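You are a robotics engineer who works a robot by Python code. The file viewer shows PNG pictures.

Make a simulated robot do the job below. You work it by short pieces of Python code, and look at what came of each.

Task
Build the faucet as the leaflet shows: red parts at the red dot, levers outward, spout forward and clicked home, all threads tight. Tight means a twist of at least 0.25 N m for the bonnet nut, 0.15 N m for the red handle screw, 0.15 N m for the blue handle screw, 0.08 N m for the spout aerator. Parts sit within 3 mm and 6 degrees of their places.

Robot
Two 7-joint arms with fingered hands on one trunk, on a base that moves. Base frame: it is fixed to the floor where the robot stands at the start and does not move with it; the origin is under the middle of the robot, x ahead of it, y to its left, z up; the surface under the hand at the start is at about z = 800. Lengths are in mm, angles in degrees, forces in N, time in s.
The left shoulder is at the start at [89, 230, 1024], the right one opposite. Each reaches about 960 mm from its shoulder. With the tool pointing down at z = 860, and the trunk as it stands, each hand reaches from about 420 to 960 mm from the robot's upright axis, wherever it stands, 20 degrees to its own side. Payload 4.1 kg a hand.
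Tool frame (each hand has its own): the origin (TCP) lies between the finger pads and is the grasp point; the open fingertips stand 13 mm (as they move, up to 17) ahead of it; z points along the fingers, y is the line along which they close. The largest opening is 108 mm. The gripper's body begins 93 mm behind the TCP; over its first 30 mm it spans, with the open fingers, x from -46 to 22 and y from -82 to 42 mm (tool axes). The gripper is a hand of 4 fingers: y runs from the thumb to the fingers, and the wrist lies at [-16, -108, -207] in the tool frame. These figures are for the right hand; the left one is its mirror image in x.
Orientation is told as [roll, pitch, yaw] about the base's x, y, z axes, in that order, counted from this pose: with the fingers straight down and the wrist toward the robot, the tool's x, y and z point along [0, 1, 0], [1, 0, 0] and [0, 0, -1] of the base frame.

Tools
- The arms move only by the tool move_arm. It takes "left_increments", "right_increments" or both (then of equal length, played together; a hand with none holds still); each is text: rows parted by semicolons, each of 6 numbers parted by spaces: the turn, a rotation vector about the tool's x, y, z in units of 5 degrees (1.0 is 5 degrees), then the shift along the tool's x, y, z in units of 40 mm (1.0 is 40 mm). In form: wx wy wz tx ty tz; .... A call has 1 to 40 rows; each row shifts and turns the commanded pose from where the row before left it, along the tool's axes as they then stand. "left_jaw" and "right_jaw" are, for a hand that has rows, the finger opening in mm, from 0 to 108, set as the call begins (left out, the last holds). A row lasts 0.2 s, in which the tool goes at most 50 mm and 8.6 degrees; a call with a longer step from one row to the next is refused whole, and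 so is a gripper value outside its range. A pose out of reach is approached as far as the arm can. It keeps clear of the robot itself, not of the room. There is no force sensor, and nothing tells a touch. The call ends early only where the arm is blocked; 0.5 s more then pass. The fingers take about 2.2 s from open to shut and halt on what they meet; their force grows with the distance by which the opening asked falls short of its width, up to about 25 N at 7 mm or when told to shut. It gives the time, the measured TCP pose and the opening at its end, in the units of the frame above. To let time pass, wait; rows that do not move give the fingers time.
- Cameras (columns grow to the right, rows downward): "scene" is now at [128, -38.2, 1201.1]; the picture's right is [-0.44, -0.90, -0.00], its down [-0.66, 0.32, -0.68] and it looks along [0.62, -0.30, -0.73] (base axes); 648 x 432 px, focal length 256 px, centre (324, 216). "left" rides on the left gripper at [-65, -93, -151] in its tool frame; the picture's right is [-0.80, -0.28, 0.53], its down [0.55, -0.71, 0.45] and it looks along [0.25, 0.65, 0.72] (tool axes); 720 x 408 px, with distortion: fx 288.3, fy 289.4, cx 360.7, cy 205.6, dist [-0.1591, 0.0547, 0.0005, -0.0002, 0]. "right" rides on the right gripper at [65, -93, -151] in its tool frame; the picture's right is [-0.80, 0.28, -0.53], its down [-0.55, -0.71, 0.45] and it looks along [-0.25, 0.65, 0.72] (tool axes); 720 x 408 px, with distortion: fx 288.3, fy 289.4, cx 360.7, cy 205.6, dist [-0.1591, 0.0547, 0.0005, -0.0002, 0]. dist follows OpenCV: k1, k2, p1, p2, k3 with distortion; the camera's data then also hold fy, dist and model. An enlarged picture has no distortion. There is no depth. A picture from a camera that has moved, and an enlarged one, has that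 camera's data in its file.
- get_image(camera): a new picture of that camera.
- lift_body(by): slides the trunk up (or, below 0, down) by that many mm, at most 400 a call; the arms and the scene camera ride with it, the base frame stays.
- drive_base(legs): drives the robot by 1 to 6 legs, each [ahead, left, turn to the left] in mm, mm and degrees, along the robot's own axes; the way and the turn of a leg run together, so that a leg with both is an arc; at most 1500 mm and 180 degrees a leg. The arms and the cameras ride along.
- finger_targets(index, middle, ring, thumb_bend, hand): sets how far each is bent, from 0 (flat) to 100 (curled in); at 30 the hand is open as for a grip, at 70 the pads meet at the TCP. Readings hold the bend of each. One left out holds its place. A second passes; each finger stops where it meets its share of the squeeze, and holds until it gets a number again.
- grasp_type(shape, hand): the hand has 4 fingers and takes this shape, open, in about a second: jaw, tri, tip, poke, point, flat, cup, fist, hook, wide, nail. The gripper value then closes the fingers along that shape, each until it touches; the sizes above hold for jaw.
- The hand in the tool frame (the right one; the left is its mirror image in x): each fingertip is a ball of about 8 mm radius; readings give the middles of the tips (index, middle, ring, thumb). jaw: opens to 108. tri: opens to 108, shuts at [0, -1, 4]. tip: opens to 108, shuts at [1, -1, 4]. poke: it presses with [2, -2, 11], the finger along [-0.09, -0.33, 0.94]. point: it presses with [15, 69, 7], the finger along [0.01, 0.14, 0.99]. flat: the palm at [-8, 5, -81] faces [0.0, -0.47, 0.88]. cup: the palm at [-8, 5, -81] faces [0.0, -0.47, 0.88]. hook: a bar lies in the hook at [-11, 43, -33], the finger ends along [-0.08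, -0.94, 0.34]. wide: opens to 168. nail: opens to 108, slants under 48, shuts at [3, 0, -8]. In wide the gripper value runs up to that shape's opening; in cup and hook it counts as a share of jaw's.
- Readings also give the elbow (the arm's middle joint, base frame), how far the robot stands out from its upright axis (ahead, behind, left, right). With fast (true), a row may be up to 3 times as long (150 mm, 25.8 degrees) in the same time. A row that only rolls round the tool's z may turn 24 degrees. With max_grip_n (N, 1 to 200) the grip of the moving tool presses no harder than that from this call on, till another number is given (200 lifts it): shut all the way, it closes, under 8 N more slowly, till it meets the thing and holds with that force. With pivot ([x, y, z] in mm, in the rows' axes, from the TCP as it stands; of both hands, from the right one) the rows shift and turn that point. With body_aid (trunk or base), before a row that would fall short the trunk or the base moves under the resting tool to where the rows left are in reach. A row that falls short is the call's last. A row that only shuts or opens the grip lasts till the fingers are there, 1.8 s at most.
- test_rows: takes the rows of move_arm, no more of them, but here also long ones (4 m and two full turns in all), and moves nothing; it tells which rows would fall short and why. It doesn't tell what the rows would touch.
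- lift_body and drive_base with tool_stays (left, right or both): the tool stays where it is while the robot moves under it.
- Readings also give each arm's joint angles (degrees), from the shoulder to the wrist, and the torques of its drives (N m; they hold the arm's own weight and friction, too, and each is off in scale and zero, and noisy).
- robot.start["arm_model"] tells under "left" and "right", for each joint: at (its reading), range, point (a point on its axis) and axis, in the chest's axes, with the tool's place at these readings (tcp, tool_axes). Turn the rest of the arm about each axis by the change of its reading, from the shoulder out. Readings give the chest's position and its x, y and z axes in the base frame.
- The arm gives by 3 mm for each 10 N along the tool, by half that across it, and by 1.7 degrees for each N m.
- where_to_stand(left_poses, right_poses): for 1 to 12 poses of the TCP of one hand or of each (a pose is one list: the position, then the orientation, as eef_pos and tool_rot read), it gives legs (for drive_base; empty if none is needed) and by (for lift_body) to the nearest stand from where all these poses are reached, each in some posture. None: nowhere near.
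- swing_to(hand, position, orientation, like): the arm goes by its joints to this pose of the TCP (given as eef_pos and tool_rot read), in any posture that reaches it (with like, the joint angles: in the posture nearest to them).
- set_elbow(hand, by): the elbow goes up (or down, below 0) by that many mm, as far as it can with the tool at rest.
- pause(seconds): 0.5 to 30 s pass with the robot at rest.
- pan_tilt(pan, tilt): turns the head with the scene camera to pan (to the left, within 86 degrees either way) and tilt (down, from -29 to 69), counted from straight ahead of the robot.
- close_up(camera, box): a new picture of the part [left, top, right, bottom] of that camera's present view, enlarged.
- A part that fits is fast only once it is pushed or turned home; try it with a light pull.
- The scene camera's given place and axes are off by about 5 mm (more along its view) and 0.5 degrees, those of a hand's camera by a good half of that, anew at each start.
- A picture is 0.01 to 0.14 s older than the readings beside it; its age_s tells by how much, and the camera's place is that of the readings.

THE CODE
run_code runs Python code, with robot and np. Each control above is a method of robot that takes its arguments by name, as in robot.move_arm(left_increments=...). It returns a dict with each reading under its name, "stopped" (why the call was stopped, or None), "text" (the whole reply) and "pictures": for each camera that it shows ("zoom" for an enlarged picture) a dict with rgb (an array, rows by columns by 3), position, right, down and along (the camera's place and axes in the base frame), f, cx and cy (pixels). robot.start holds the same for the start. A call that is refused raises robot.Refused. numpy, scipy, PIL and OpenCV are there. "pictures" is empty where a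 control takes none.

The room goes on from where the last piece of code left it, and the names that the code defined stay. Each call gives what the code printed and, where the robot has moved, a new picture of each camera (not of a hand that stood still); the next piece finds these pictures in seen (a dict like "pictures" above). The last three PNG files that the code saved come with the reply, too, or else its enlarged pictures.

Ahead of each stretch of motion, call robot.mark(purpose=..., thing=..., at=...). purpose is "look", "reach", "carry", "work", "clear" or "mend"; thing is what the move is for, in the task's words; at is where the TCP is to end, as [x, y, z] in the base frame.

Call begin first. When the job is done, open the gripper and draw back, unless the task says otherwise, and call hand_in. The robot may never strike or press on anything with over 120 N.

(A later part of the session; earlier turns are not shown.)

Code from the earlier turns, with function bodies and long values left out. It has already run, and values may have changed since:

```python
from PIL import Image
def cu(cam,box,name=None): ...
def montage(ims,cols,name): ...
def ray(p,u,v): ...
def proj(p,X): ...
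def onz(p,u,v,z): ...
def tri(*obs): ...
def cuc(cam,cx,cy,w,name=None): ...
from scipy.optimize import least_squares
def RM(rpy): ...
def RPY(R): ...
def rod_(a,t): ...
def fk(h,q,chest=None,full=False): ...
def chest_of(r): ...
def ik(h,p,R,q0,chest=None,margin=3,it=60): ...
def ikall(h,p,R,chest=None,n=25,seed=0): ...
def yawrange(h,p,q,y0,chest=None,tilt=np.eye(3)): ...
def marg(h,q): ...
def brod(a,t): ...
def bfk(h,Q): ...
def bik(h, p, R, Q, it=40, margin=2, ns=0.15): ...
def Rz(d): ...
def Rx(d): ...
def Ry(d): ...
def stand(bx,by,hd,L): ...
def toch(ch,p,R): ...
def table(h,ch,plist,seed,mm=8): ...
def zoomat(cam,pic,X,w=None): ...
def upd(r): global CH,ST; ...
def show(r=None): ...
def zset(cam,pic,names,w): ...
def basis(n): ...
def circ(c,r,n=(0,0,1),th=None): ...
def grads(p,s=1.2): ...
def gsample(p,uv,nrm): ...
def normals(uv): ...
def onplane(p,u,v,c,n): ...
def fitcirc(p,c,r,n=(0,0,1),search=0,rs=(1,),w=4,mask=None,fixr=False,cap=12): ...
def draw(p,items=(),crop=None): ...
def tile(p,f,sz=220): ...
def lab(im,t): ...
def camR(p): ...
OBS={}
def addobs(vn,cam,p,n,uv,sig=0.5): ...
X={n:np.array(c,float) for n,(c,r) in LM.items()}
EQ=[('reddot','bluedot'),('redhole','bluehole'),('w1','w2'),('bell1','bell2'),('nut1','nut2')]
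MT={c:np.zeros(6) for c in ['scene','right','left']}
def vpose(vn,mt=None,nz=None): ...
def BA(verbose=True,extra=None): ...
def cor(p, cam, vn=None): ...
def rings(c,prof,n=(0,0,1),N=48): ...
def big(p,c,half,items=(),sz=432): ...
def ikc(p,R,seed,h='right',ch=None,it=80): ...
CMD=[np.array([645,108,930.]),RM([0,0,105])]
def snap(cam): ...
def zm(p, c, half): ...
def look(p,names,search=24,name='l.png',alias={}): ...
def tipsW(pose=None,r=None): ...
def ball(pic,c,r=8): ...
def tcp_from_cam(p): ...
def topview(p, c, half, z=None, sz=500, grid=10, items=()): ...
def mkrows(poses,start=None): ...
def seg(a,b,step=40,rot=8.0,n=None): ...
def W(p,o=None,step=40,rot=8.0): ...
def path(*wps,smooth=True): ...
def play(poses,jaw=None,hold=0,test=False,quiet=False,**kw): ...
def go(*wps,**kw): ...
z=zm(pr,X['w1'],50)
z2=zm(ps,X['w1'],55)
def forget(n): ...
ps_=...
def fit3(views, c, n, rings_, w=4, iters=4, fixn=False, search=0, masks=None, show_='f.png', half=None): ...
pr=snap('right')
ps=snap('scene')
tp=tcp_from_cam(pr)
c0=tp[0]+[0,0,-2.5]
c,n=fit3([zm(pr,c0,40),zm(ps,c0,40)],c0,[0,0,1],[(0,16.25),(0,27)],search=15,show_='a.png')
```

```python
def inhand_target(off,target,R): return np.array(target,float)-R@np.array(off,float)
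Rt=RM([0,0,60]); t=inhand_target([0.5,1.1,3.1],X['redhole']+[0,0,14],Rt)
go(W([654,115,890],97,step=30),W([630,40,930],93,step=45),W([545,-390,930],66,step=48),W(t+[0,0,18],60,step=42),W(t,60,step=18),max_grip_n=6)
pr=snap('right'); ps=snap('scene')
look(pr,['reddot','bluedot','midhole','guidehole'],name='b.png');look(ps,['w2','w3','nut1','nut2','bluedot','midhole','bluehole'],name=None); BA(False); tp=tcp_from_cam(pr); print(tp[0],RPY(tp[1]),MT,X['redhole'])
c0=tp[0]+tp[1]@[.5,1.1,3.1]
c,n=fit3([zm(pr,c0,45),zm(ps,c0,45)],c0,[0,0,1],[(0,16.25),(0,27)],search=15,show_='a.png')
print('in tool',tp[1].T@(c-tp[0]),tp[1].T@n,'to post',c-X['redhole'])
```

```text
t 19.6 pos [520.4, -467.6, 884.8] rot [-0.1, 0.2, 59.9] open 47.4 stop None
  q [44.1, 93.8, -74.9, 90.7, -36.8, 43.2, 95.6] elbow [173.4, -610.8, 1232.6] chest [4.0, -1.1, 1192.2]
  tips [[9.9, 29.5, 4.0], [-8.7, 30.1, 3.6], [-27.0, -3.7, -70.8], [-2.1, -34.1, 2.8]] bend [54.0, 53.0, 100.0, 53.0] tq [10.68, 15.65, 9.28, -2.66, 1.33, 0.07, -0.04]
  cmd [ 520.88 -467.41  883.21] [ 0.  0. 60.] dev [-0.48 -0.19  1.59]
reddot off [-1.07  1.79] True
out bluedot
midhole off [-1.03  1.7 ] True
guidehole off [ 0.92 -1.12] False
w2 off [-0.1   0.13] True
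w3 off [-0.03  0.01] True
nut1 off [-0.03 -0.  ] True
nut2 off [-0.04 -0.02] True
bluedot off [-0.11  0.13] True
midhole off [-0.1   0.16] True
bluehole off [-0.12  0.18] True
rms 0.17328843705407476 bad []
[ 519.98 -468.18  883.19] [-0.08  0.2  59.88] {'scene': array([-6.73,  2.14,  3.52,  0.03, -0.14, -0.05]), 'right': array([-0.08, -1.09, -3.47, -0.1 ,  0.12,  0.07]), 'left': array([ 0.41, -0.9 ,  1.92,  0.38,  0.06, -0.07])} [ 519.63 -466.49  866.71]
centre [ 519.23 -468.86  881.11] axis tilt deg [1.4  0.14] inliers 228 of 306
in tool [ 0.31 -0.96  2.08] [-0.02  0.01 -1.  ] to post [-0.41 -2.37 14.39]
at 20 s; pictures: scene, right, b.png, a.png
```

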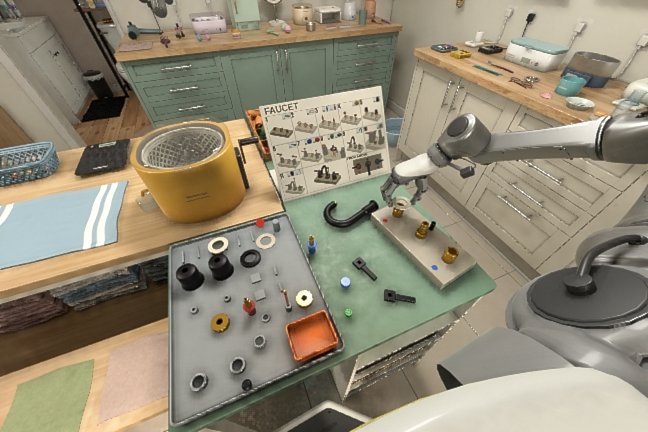

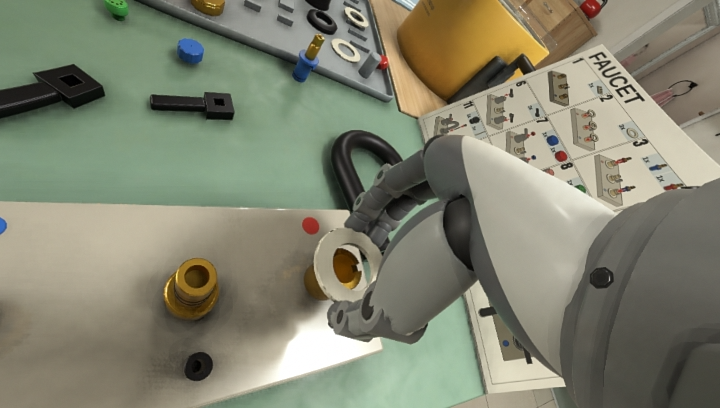

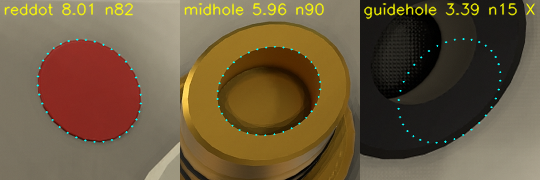

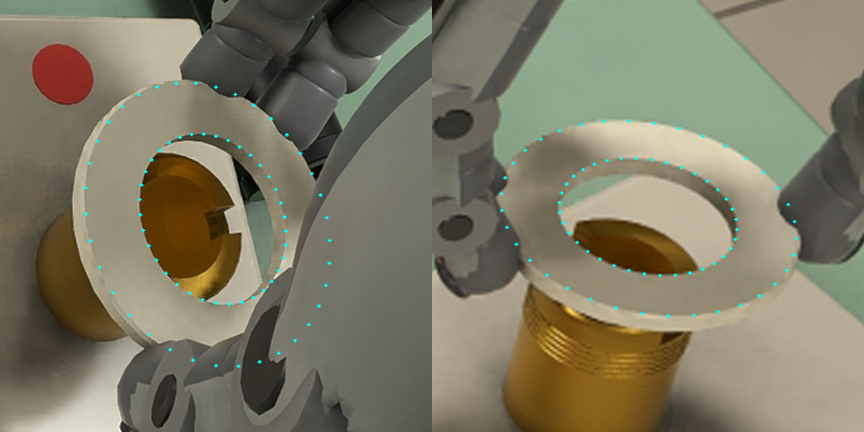

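```python
def nudge(d,step=5,dyaw=0,**kw):
    return go(W(CMD[0]+np.array(d,float),Rz(dyaw)@CMD[1],step=step),**kw)
DECK=['reddot','bluedot','midhole','guidehole','redhole','bluehole']
def both(rn,sn,show_=None):
    global pr,ps,tp
    pr=snap('right'); ps=snap('scene')
    look(pr,rn,name=show_,search=36); look(ps,sn,name=None,search=9); BA(False); tp=tcp_from_cam(pr); print('tcp by cam',tp[0],RPY(tp[1]),'vs cmd',tp[0]-CMD[0])
nudge([0.4,2.4,-8])
both(['reddot','midhole','guidehole'],['w3','nut2','bluedot','midhole','bluehole'])
c0=tp[0]+tp[1]@[.3,-.9,2.1]
c,n=fit3([zm(pr,c0,45),zm(ps,c0,45)],c0,[0,0,1],[(0,16.25),(0,27)],search=9,show_='a.png')
print('in tool',tp[1].T@(c-tp[0]),tp[1].T@n,'to post',c-X['redhole'])
```

```text
t 20.5 pos [521.1, -466.3, 876.4] rot [-0.1, 0.2, 59.9] open 47.1 stop None
  q [43.5, 93.0, -75.1, 90.6, -36.8, 42.3, 95.3] elbow [175.7, -612.1, 1225.7] chest [4.1, -1.1, 1192.2]
  tips [[9.2, 30.4, 4.5], [-8.7, 30.1, 3.6], [-27.0, -3.7, -70.8], [-2.1, -34.1, 2.8]] bend [54.0, 53.0, 100.0, 53.0] tq [10.41, 15.22, 9.15, -2.35, 1.28, -0.04, -0.04]
  cmd [ 521.28 -465.01  875.21] [ 0.  0. 60.] dev [-0.18 -1.29  1.19]
reddot off [0.96 0.71] True
midhole off [0.93 0.52] True
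guidehole off [1.03 0.44] True
w3 off [-0.    0.01] True
nut2 off [ 0.   -0.05] True
bluedot off [ 0.02 -0.16] True
midhole off [ 0.03 -0.1 ] True
bluehole off [ 0.02 -0.13] True
rms 0.18025334366952347 bad []
tcp by cam [ 520.36 -465.65  875.06] [-0.08  0.34 60.  ] vs cmd [-0.92 -0.64 -0.15]
centre [ 519.52 -465.86  872.2 ] axis tilt deg [-0.16  1.11] inliers 217 of 299
in tool [ 0.63 -0.58  2.87] [ 0.01  0.01 -1.  ] to post [-0.17  0.37  5.15]
at 21 s; pictures: scene, right, a.png
```

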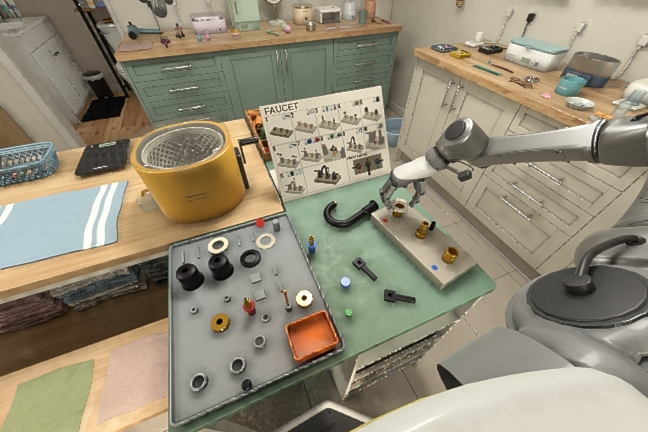

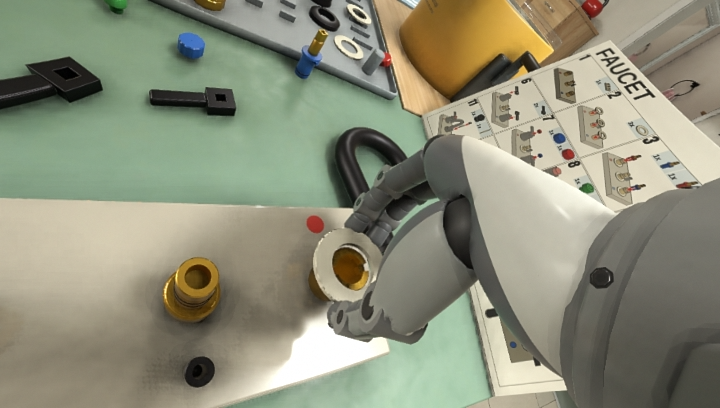

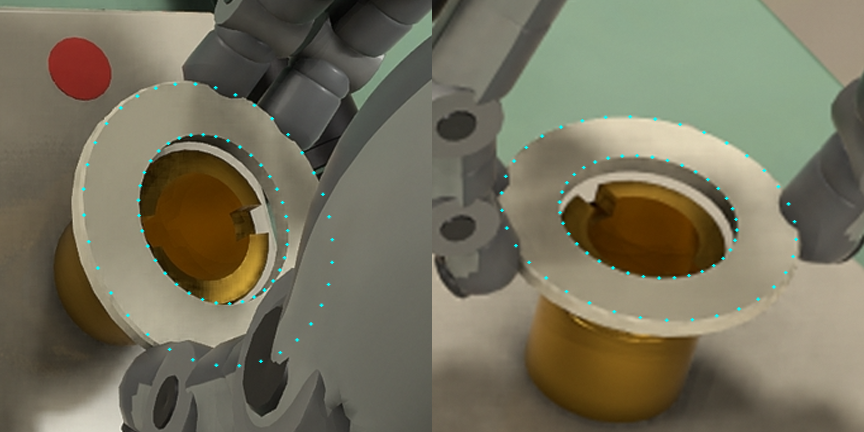

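```python
go(W(CMD[0]+[0.1,-0.2,-8],step=4),W(CMD[0]+[0.1,-0.2,-30.2],step=8))
both(['reddot','midhole','guidehole'],['w3','nut2','bluedot','midhole','bluehole'])
c0=tp[0]+tp[1]@[.5,-.7,2.7]
c,n=fit3([zm(pr,c0,45),zm(ps,c0,45)],c0,[0,0,1],[(0,27)],search=9,show_='a.png')
```

```text
t 22.2 pos [521.0, -464.7, 846.4] rot [-0.1, 0.1, 59.9] open 47.3 stop None
  q [41.1, 90.4, -75.1, 88.6, -35.9, 40.6, 92.5] elbow [179.4, -608.7, 1207.4] chest [3.5, -0.7, 1192.3]
  tips [[9.2, 30.4, 4.5], [-8.7, 30.1, 3.6], [-27.0, -3.7, -70.8], [-2.1, -34.1, 2.8]] bend [54.0, 54.0, 100.0, 53.0] tq [9.4, 14.9, 7.88, -2.92, 0.7, -0.02, -0.05]
  cmd [ 521.38 -465.21  845.01] [ 0.  0. 60.] dev [-0.38  0.51  1.39]
reddot off [-1.45 -0.23] True
midhole off [-1.39 -0.1 ] True
guidehole off [-1.25  0.06] False
w3 off [-0.   -0.02] True
nut2 off [-0.03 -0.07] True
bluedot off [-0.   -0.17] True
midhole off [ 0.03 -0.18] True
bluehole off [-0.02 -0.  ] True
rms 0.18161569795712343 bad []
tcp by cam [ 520.55 -465.74  845.66] [-0.08  0.05 59.92] vs cmd [-0.83 -0.53  0.65]
centre [ 518.08 -466.43  841.97] axis tilt deg [-1.23 -3.45] inliers 71 of 128
at 22 s; pictures: scene, right, a.png
```

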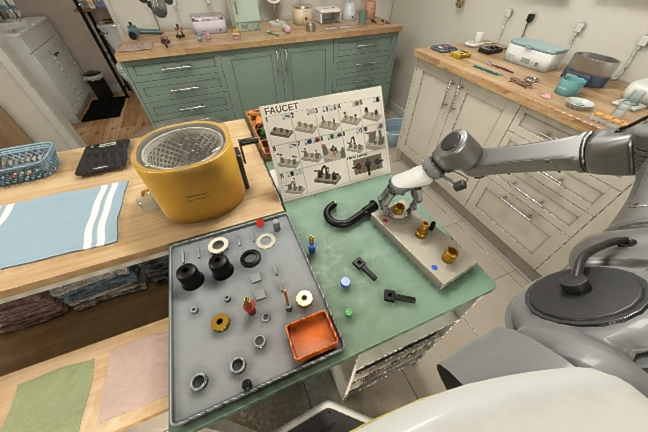

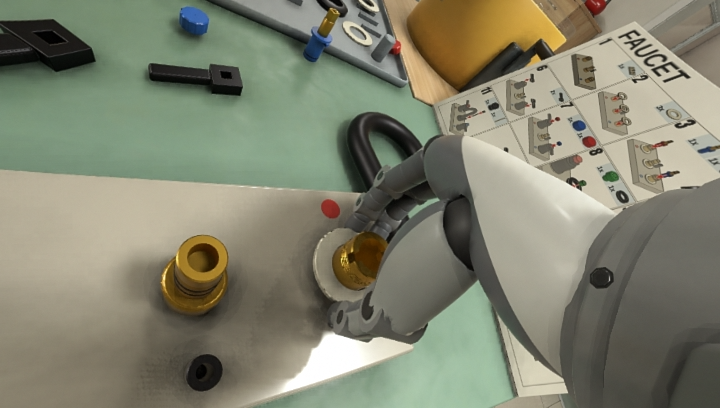

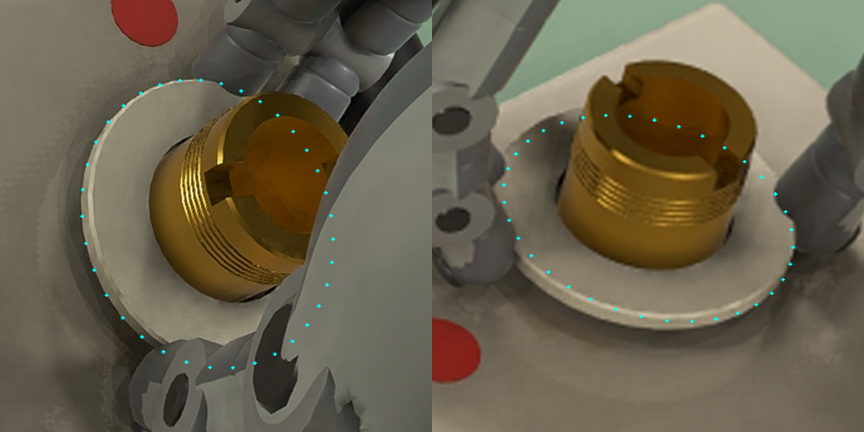

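```python
robot.mark(purpose='clear',thing='washer',at=[521,-465,900])
play([tuple(CMD)]+path(W(CMD[0]+[0,0,50],step=25)),jaw=68,quiet=True)
robot.mark(purpose='reach',thing='washer',at=[653,48,818])
w=X['w2']
go(W([545,-400,930],66,step=45),W([635,-10,925],90,step=48),W([w[0]+.6,w[1]+.5,880],93,step=40),W([w[0]+.6,w[1]+.5,832],93,step=24))
both(['w2','bell1','bell2'],['w3','nut2','nut1','reddot']); print(X['w2'])
z=zm(ps,X['redhole']-[0,0,20],50); Image.fromarray(z['rgb']).save('a.png')
```

```text
t 28.5 pos [654.0, 44.6, 831.7] rot [-0.1, -0.3, 93.0] open 68.5 stop None
  q [72.1, 27.6, -82.8, 57.8, -59.2, 50.4, 113.5] elbow [453.9, -304.6, 1113.3] chest [5.4, 0.4, 1196.5]
  tips [[8.3, 42.0, 4.5], [-8.8, 41.9, 4.4], [-27.4, -7.0, -59.6], [-4.7, -41.3, 3.4]] bend [44.0, 45.0, 95.0, 45.0] tq [22.54, 4.89, 9.05, -0.9, 1.45, -0.31, 0.02]
  cmd [654.9   47.08 832.  ] [ 0.  0. 93.] dev [-0.9  -2.48 -0.3 ]
w2 off [0.79 0.65] True
bell1 off [ 1.13 -0.01] True
bell2 off [1.23 0.31] True
w3 off [-0.13 -0.02] True
nut2 off [-0.05 -0.17] True
nut1 off [-0.06 -0.15] True
reddot off [-0.05 -0.15] True
rms 0.19235754413639863 bad []
tcp by cam [654.58  45.07 831.4 ] [ 0.05 -0.13 92.99] vs cmd [-0.32 -2.01 -0.6 ]
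[654.42  46.66 814.99]
at 29 s; pictures: scene, right, a.png
```

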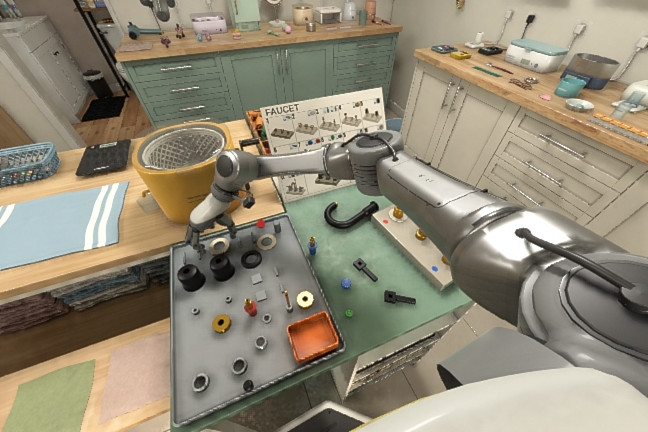

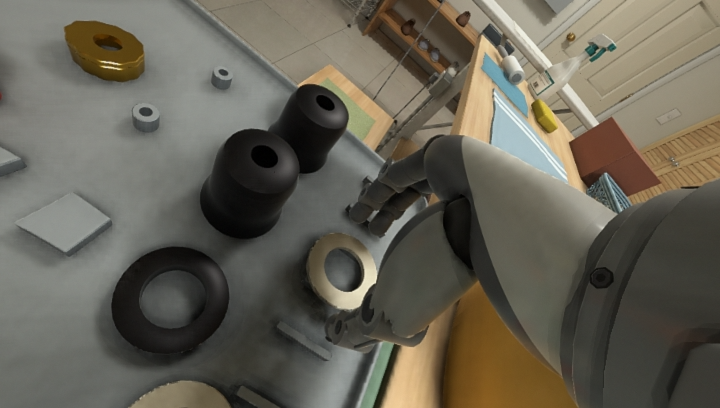

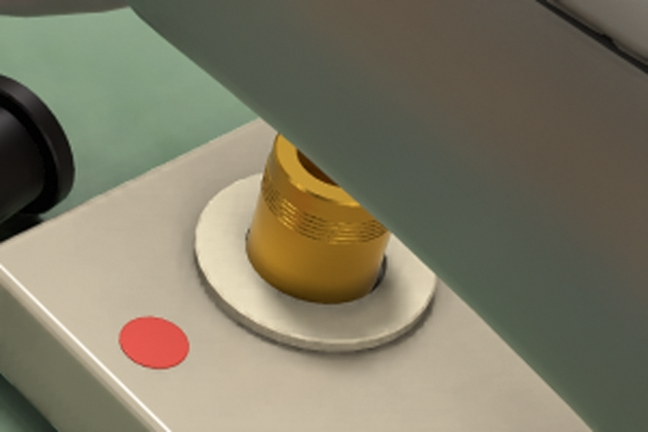

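```python
nudge([0,1.6,-13.8],step=5,quiet=True)
play([],jaw=0,hold=1,max_grip_n=7)
forget('w2')
robot.mark(purpose='carry',thing='washer',at=[331,-486,845])
nudge([0,0,18],step=9)
pr=snap('right'); z=zm(pr,CMD[0],45); Image.fromarray(z['rgb']).save('a.png')
```

```text
t 30.5 pos [655.2, 47.7, 818.2] rot [-0.1, -0.2, 93.0] open 51.6 stop None
  q [71.1, 26.4, -83.0, 56.2, -59.3, 50.0, 112.3] elbow [454.5, -301.3, 1104.8] chest [5.3, 0.3, 1196.5]
  tips [[9.4, 30.7, 4.4], [-8.7, 29.8, 3.5], [-27.4, -7.0, -59.6], [-2.9, -35.9, 3.1]] bend [52.0, 53.0, 95.0, 49.0] tq [22.83, 3.69, 8.56, -0.91, 1.45, -0.2, 0.02]
  cmd [654.9   48.68 818.2 ] [ 0.  0. 93.] dev [ 0.3  -0.98  0.  ]
t 31.4 pos [654.9, 48.8, 834.8] rot [-0.1, -0.2, 93.0] open 46.9 stop None
  q [72.5, 27.5, -82.8, 57.9, -59.2, 50.5, 113.9] elbow [454.4, -304.2, 1119.0] chest [5.3, 0.4, 1196.5]
  tips [[8.4, 30.2, 4.4], [-9.3, 28.4, 3.7], [-26.1, -7.3, -65.2], [-3.2, -34.2, 2.2]] bend [54.0, 54.0, 98.0, 51.0] tq [22.64, 4.11, 9.14, -1.29, 1.58, -0.14, -0.05]
  cmd [654.9   48.68 836.2 ] [ 0.  0. 93.] dev [-0.    0.12 -1.4 ]
at 31 s; pictures: scene, right, a.png
```

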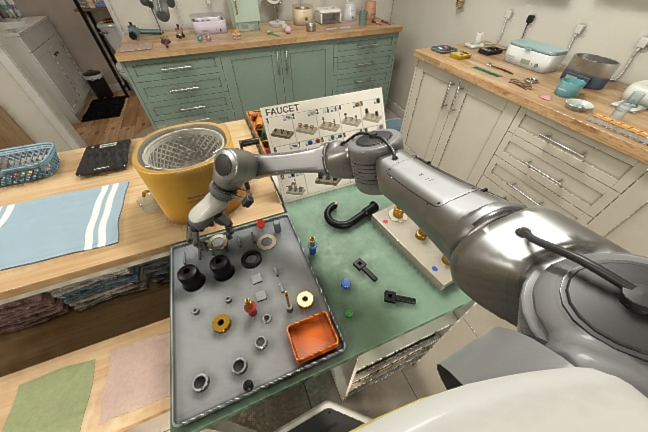

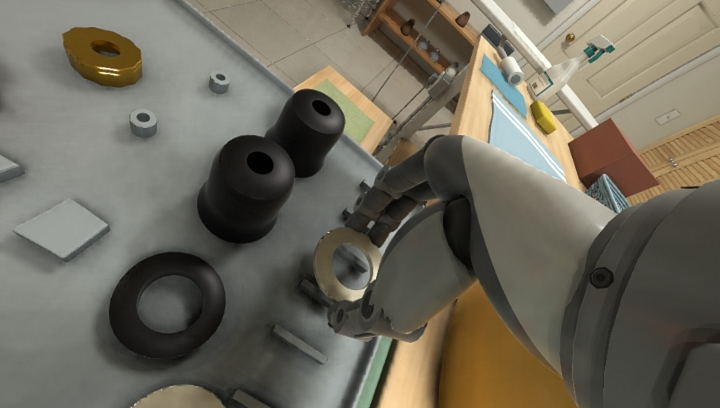

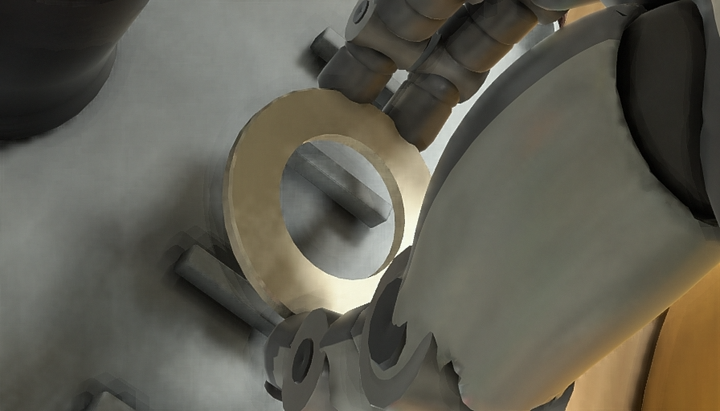

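```python
Rt=RM([0,0,65]); t=inhand_target([0.5,-0.9,2.8],X['bluehole']+[0.8,0.7,8],Rt)
go(W([650,40,890],92,step=30),W([620,-30,935],88,step=45),W([365,-430,930],68,step=48),W(t+[0,0,20],65,step=40),W(t,65,step=10))
both(['bluedot'],['w3','nut2','reddot','bluedot','midhole'])
c0=tp[0]+tp[1]@[.5,-.9,2.8]
c,n=fit3([zm(pr,c0,45),zm(ps,c0,45)],c0,[0,0,1],[(0,16.25),(0,27)],search=12,show_='a.png')
print('in tool',tp[1].T@(c-tp[0]),tp[1].T@n,'to post',c-X['bluehole'])
```

```text
t 36.2 pos [331.9, -485.5, 878.0] rot [0.2, 0.1, 64.9] open 46.6 stop None
  q [41.9, 115.7, -97.5, 115.4, -15.4, 33.6, 59.2] elbow [63.7, -599.6, 1326.8] chest [2.5, -3.4, 1194.1]
  tips [[10.3, 28.5, 3.6], [-9.3, 28.4, 3.7], [-27.0, -4.9, -71.2], [-3.2, -34.2, 2.2]] bend [54.0, 54.0, 100.0, 52.0] tq [3.6, 13.33, 6.2, -2.5, 0.71, 0.6, 0.01]
  cmd [ 332.02 -484.06  877.73] [ 0.  0. 65.] dev [-0.12 -1.44  0.27]
bluedot off [0.6  1.37] True
w3 off [-0.08  0.05] True
nut2 off [-0.08  0.04] True
reddot off [-0.05 -0.11] True
bluedot off [-0.05 -0.11] True
midhole off [-0.07  0.05] True
rms 0.19462216744938077 bad []
tcp by cam [ 331.77 -486.06  878.35] [ 0.26  0.16 64.93] vs cmd [-0.25 -2.    0.62]
centre [ 330.13 -486.66  875.68] axis tilt deg [ 0.33 -0.15] inliers 198 of 279
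in tool [ 1.22 -1.23  2.67] [-0. -0. -1.] to post [ 0.02 -1.46  8.36]
at 36 s; pictures: scene, right, a.png
```

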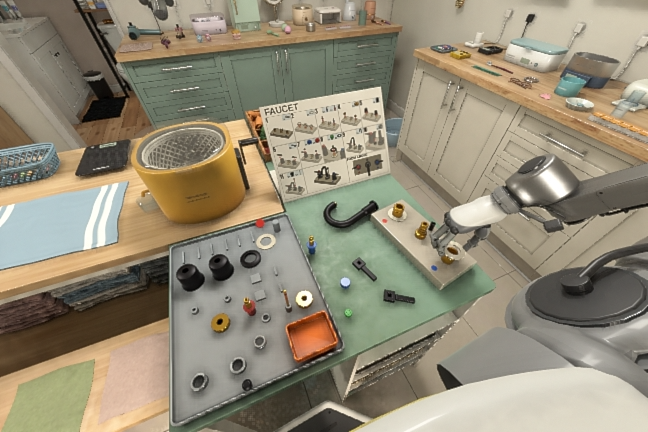

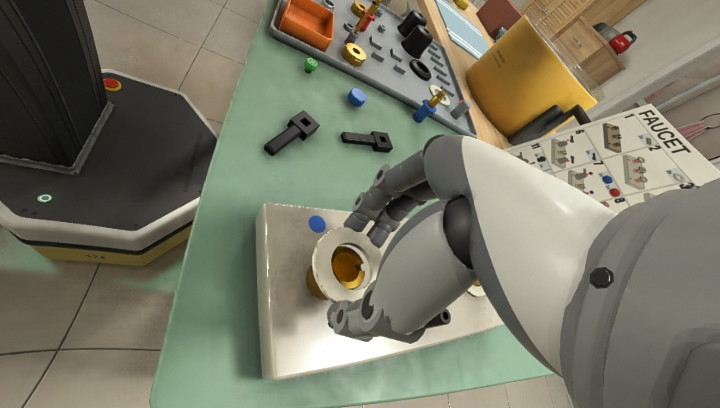

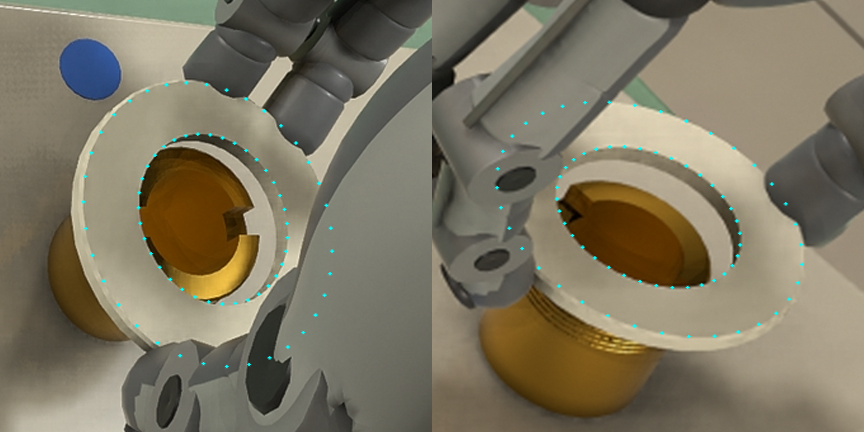

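```python
go(W(CMD[0]+[0,1.4,-2],step=3),W(CMD[0]+[0,1.4,-11],step=3),W(CMD[0]+[0,1.4,-32.6],step=8))
pr=snap('right'); ps=snap('scene'); montage([zm(pr,CMD[0],45)['rgb'],zm(ps,CMD[0],45)['rgb']],2,'a.png')
```

```text
t 38.1 pos [333.0, -483.1, 845.7] rot [0.2, 0.0, 64.8] open 46.6 stop None
  q [40.3, 111.9, -99.4, 114.5, -11.7, 30.0, 54.0] elbow [80.6, -604.0, 1309.7] chest [2.5, -3.1, 1194.2]
  tips [[10.3, 28.5, 3.6], [-9.3, 28.4, 3.7], [-27.0, -4.9, -71.2], [-3.2, -34.2, 2.2]] bend [54.0, 55.0, 100.0, 53.0] tq [2.77, 14.05, 4.61, -1.63, 0.41, 0.47, -0.02]
  cmd [ 332.02 -482.66  845.13] [ 0.  0. 65.] dev [ 0.98 -0.44  0.57]
at 38 s; pictures: scene, right, a.png
```

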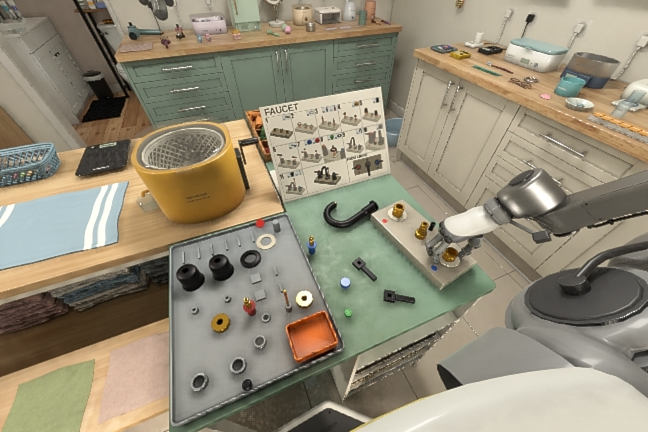

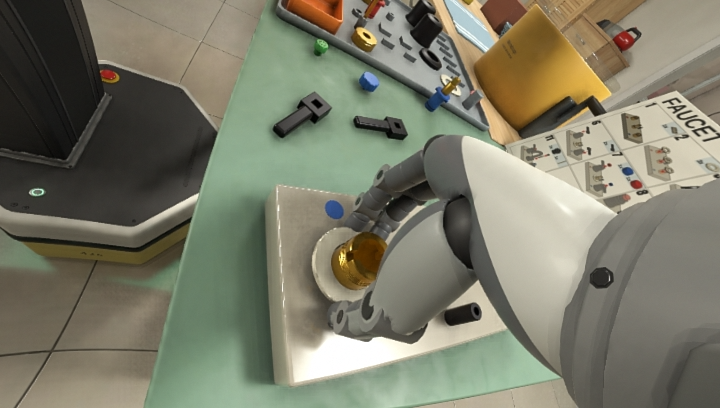

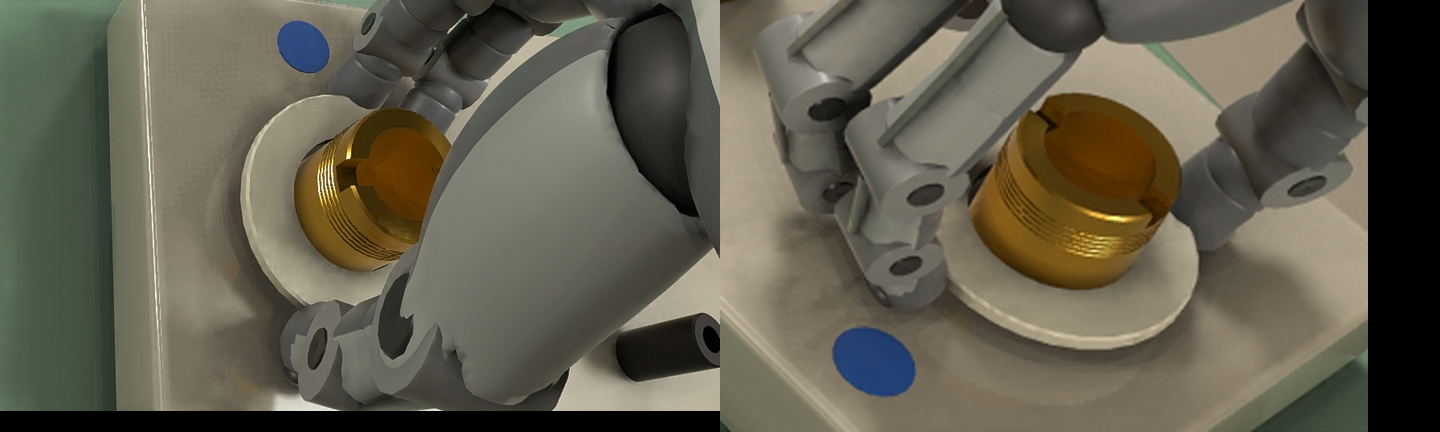

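```python
robot.mark(purpose='clear',thing='washer',at=[332,-483,900])
play([tuple(CMD)]+path(W(CMD[0]+[0,0,55],step=28)),jaw=68,quiet=True)
robot.mark(purpose='reach',thing='washer',at=[616,-79,815])
w=X['w3']; print(w)
go(W([370,-425,930],68,step=40),W([w[0]-10,w[1]-15,925],92,step=48),W([w[0]+.5,w[1]+1,895],92,step=35),quiet=True)
upd(robot.grasp_type(shape='nail',hand='right')); show()
go(W([w[0]+.5,w[1]+1,845],92,step=10),jaw=66)
both(['w3','bell1','bell2'],['nut2','nut1','bluedot']); print(X['w3'])
tw=tipsW(tp); z=zm(ps,CMD[0],60); z2=zm(pr,CMD[0],60); montage([draw(z,[ball(z,t) for t in tw]),draw(z2,[ball(z2,t) for t in tw])],2,'a.png')
```

```text
[615.86 -79.54 807.32]
t 44.5 pos [616.4, -78.8, 892.6] rot [-0.1, -0.1, 91.8] open 102.8 stop None
  q [71.9, 49.2, -81.4, 80.0, -59.1, 51.4, 117.0] elbow [420.1, -433.3, 1163.4] chest [5.2, -0.0, 1192.6]
  tips [[1.1, 61.1, 2.8], [-10.3, -3.6, -46.4], [-26.8, -8.3, -60.0], [-7.2, -61.0, 2.0]] bend [31.0, 90.0, 95.0, 19.0] tq [20.91, 6.32, 10.22, -1.51, 1.52, -0.27, -0.01]
t 46.2 pos [615.8, -79.0, 844.4] rot [-0.1, 0.0, 91.8] open 66.0 stop None
  q [68.1, 46.7, -82.2, 77.0, -59.8, 49.0, 113.5] elbow [415.5, -427.0, 1134.3] chest [5.1, 0.1, 1192.6]
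  tips [[0.2, 40.0, 1.0], [-10.3, -4.5, -50.7], [-26.8, -8.3, -60.0], [-4.3, -40.6, -0.3]] bend [47.0, 93.0, 95.0, 43.0] tq [21.27, 6.82, 9.81, -0.83, 1.4, -0.28, 0.02]
  cmd [616.36 -78.54 845.  ] [ 0.  0. 92.] dev [-0.56 -0.46 -0.6 ]
w3 off [-0.37 -0.25] True
bell1 off [ 0.02 -0.45] True
bell2 off [-0.09 -0.41] True
nut2 off [ 0.   -0.02] True
nut1 off [-0.    0.01] True
bluedot off [-0.02 -0.08] True
rms 0.19967083710006547 bad []
tcp by cam [615.47 -79.65 844.03] [-0.   -0.   91.86] vs cmd [-0.89 -1.1  -0.97]
[615.79 -79.56 807.33]
at 46 s; pictures: scene, right, a.png
```

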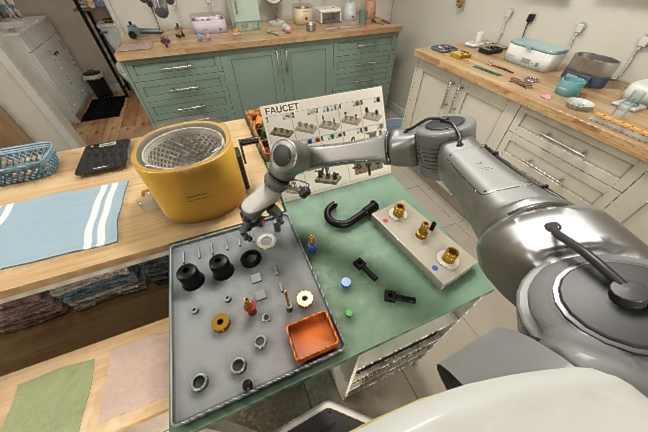

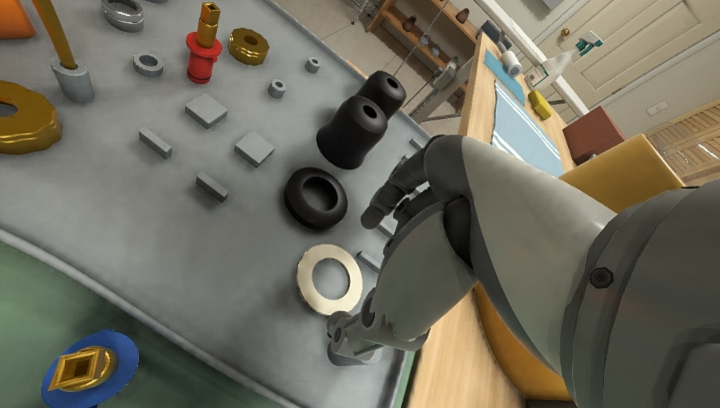

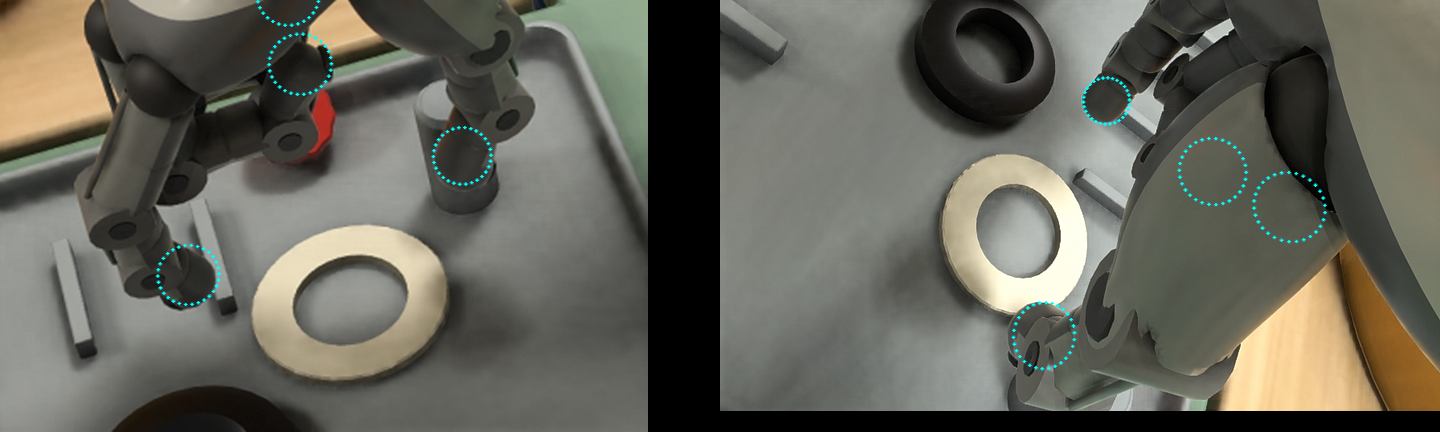

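```python
go(W(CMD[0]+[-0.8,0,-22],step=8),W(CMD[0]+[-0.8,0,-32],step=4),jaw=62)
both(['bell1','bell2'],['nut2','nut1'])
z=zm(ps,X['w3'],45); z2=zm(pr,X['w3'],45); montage([z['rgb'],z2['rgb']],2,'a.png')
```

```text
t 47.6 pos [615.1, -79.5, 813.0] rot [-0.1, -0.1, 91.8] open 62.4 stop None
  q [65.7, 44.9, -82.6, 74.5, -60.1, 47.7, 111.1] elbow [412.1, -420.2, 1111.4] chest [4.9, -0.1, 1192.7]
  tips [[-0.1, 37.8, -0.4], [-10.3, -4.5, -50.7], [-26.8, -8.3, -60.0], [-3.3, -39.5, -1.8]] bend [50.0, 93.0, 95.0, 41.0] tq [19.49, 4.88, 8.13, -0.86, 1.15, -0.11, -0.08]
  cmd [615.56 -78.54 813.  ] [ 0.  0. 92.] dev [-0.46 -0.96  0.  ]
bell1 off [ 1.47 -0.35] True
bell2 off [ 1.47 -0.1 ] True
nut2 off [-0.09 -0.1 ] True
nut1 off [-0.07 -0.07] True
rms 0.2000437539681928 bad []
tcp by cam [615.72 -79.21 813.41] [-0.11 -0.04 91.89] vs cmd [ 0.16 -0.67  0.41]
at 48 s; pictures: scene, right, a.png
```

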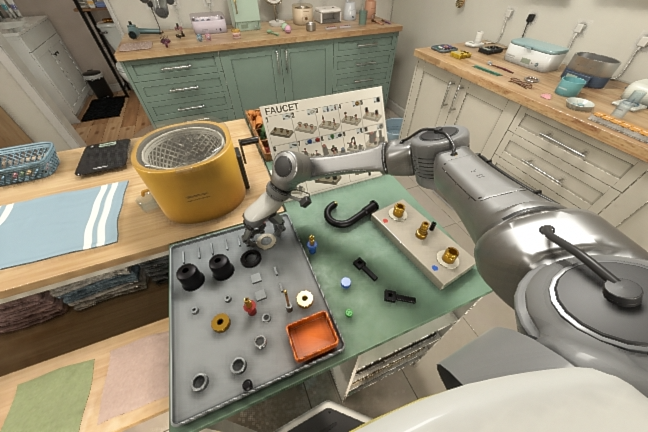

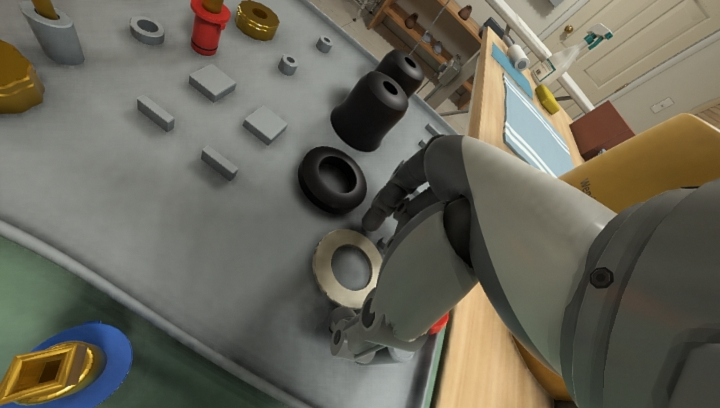

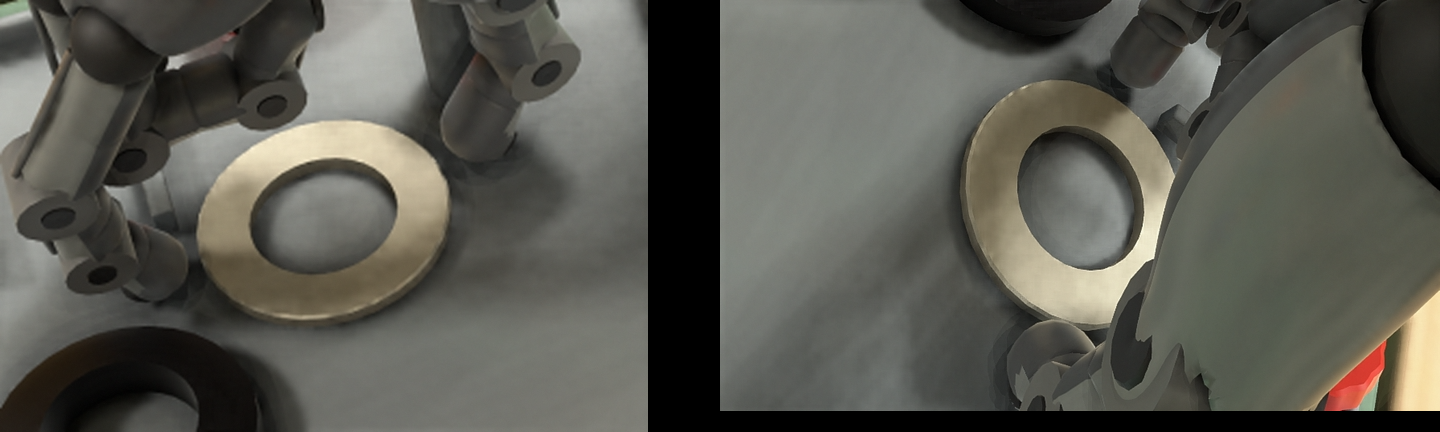

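```python
nudge([-1,0,-3.5],step=3.7)
play([],jaw=0,hold=1,max_grip_n=5)
both(['bell1','bell2'],['nut2','nut1'])
z=zm(ps,X['w3'],45); z2=zm(pr,X['w3'],45); montage([z['rgb'],z2['rgb']],2,'a.png')
```

```text
t 48.3 pos [615.3, -79.5, 812.7] rot [-0.1, 0.1, 91.7] open 62.0 stop None
  q [65.7, 44.8, -82.7, 74.4, -60.2, 47.6, 111.2] elbow [412.1, -420.2, 1111.4] chest [5.4, -0.5, 1193.1]
  tips [[-0.1, 37.8, -0.4], [-10.3, -4.5, -50.7], [-26.8, -8.3, -60.0], [-3.9, -39.1, -2.2]] bend [50.0, 93.0, 95.0, 41.0] tq [16.33, 4.25, 5.32, -0.47, 0.29, -0.06, -0.13]
  cmd [614.56 -78.54 809.5 ] [ 0.  0. 92.] dev [ 0.74 -0.96  3.2 ]
t 49.1 pos [615.6, -79.1, 809.1] rot [-0.2, -0.1, 92.0] open 47.5 stop None
  q [65.3, 44.7, -82.7, 74.3, -60.2, 47.4, 110.8] elbow [413.0, -419.4, 1112.8] chest [6.0, -1.4, 1192.1]
  tips [[0.4, 29.9, -6.8], [-10.3, -4.5, -50.7], [-26.8, -8.3, -60.0], [-2.3, -33.0, -7.8]] bend [61.0, 93.0, 95.0, 34.0] tq [20.33, 6.72, 9.83, -0.73, 1.48, -0.2, -0.06]
  cmd [614.56 -78.54 809.5 ] [ 0.  0. 92.] dev [ 1.04 -0.56 -0.4 ]
bell1 off [-0.51  0.6 ] True
bell2 off [-0.48  0.2 ] True
nut2 off [-0.02  0.08] True
nut1 off [0.02 0.09] True
rms 0.19877360445740394 bad []
tcp by cam [614.73 -79.43 808.67] [-0.03 -0.02 91.94] vs cmd [ 0.17 -0.88 -0.83]
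at 49 s; pictures: scene, right, a.png
```

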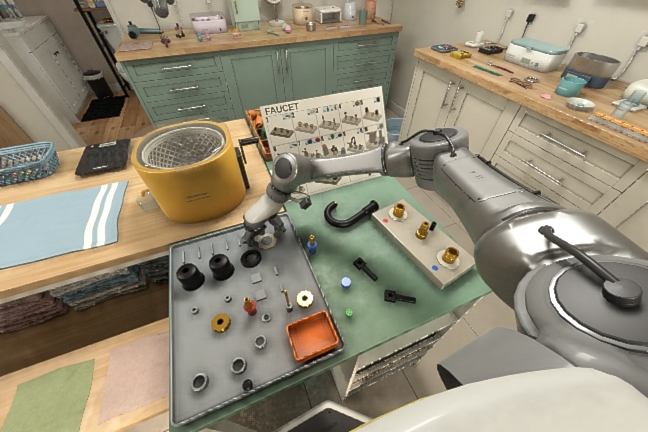

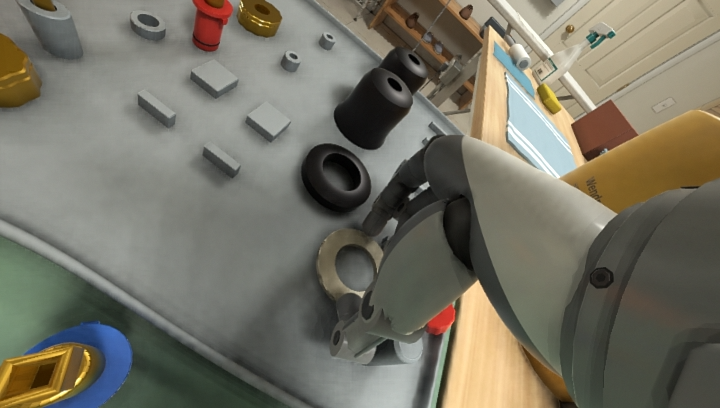

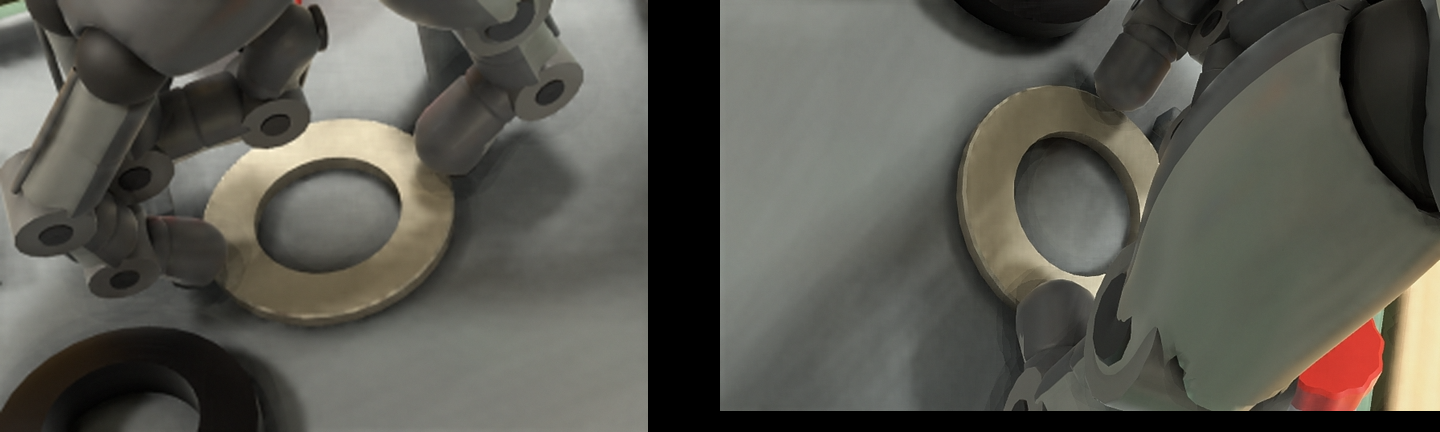

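```python
tw=tipsW(tp)
T=[big(zm(p,tw[k]-[0,0,6],20),tw[k]-[0,0,6],18)['img'] for p in (ps,pr) for k in (0,3)]
pl=snap('left'); 
montage(T,4,'a.png')
z=zm(pl,X['w3'],45); Image.fromarray(z['rgb']).save('b.png')
print(tw)
c,n=fit3([zm(pr,X['w3'],45),zm(ps,X['w3'],45)],X['w3'],[0,0,1],[(0,16.25),(0,27)],search=9,show_=None)
```

```text
[[ 613.31  -49.56  815.48]
 [ 625.15  -83.59  859.37]
 [ 641.77  -86.83  868.68]
 [ 618.14 -112.33  816.46]]
centre [615.72 -80.48 806.92] axis tilt deg [-2.8  -0.84] inliers 149 of 302
at 49 s; pictures: a.png, b.png
```

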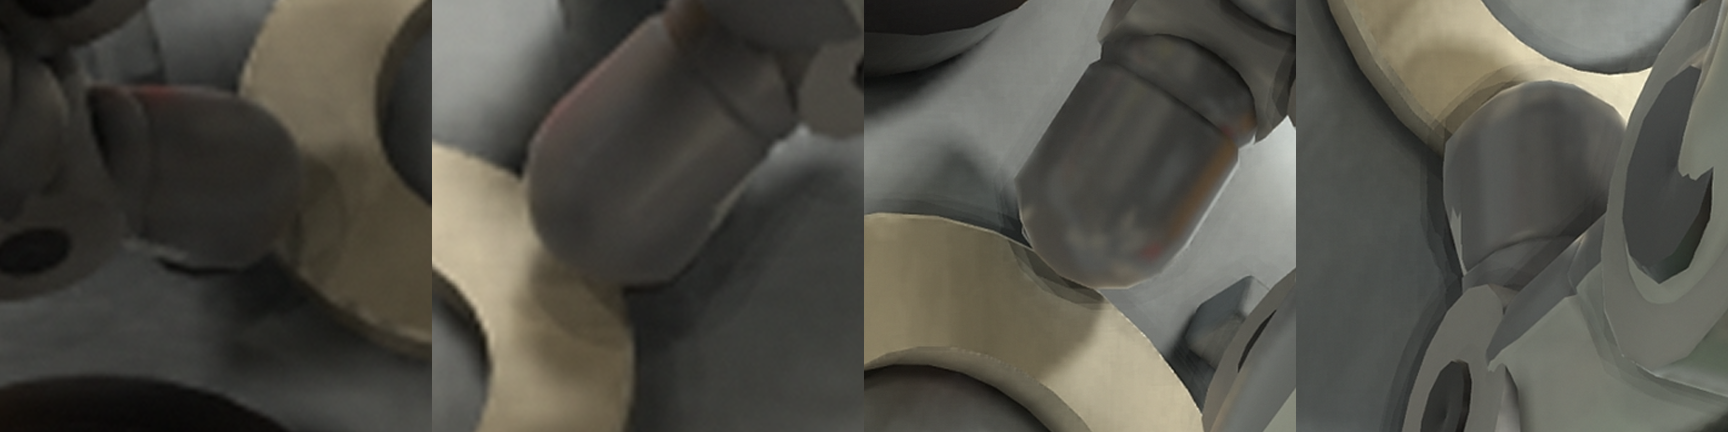

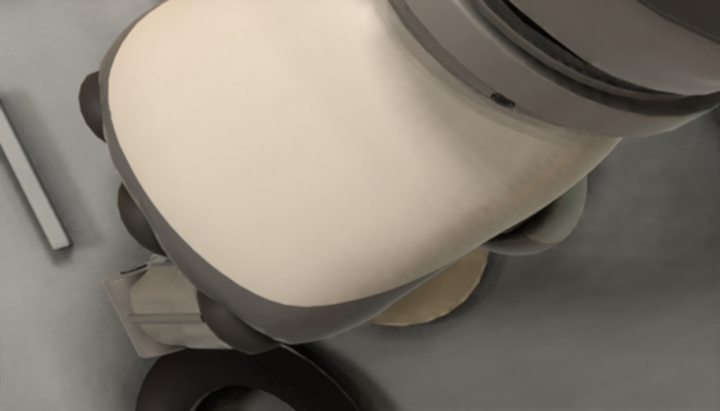

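```python
forget('w3')
robot.mark(purpose='carry',thing='washer',at=[425,-476,842])
nudge([0,0,8],step=4)
both(['bell1','bell2'],['nut2','nut1'])
c0=X['w3']+[0,-1,8]
c,n=fit3([zm(pr,c0,45),zm(ps,c0,45)],c0,[0,0,1],[(0,16.25),(0,27)],search=15,show_='a.png')
```

```text
t 50.0 pos [616.6, -78.7, 815.9] rot [-0.2, -0.2, 92.0] open 44.2 stop None
  q [65.8, 45.2, -82.6, 74.9, -60.1, 47.8, 111.3] elbow [411.4, -421.7, 1118.7] chest [6.1, -1.4, 1192.2]
  tips [[1.4, 28.3, -6.8], [-10.1, -4.0, -56.7], [-27.1, -6.6, -66.4], [-1.8, -31.7, -9.3]] bend [61.0, 97.0, 99.0, 29.0] tq [20.82, 5.82, 9.65, -0.96, 1.51, -0.11, -0.04]
  cmd [614.56 -78.54 817.5 ] [ 0.  0. 92.] dev [ 2.04 -0.16 -1.6 ]
bell1 off [ 0.36 -0.09] True
bell2 off [ 0.4  -0.04] True
nut2 off [ 0.   -0.02] True
nut1 off [ 0.   -0.02] True
rms 0.19657007703494378 bad []
tcp by cam [615.22 -78.91 815.45] [-0.12 -0.07 91.9 ] vs cmd [ 0.66 -0.37 -2.05]
centre [615.58 -81.29 815.65] axis tilt deg [-0.5  -0.21] inliers 176 of 279
at 50 s; pictures: scene, right, a.png
```

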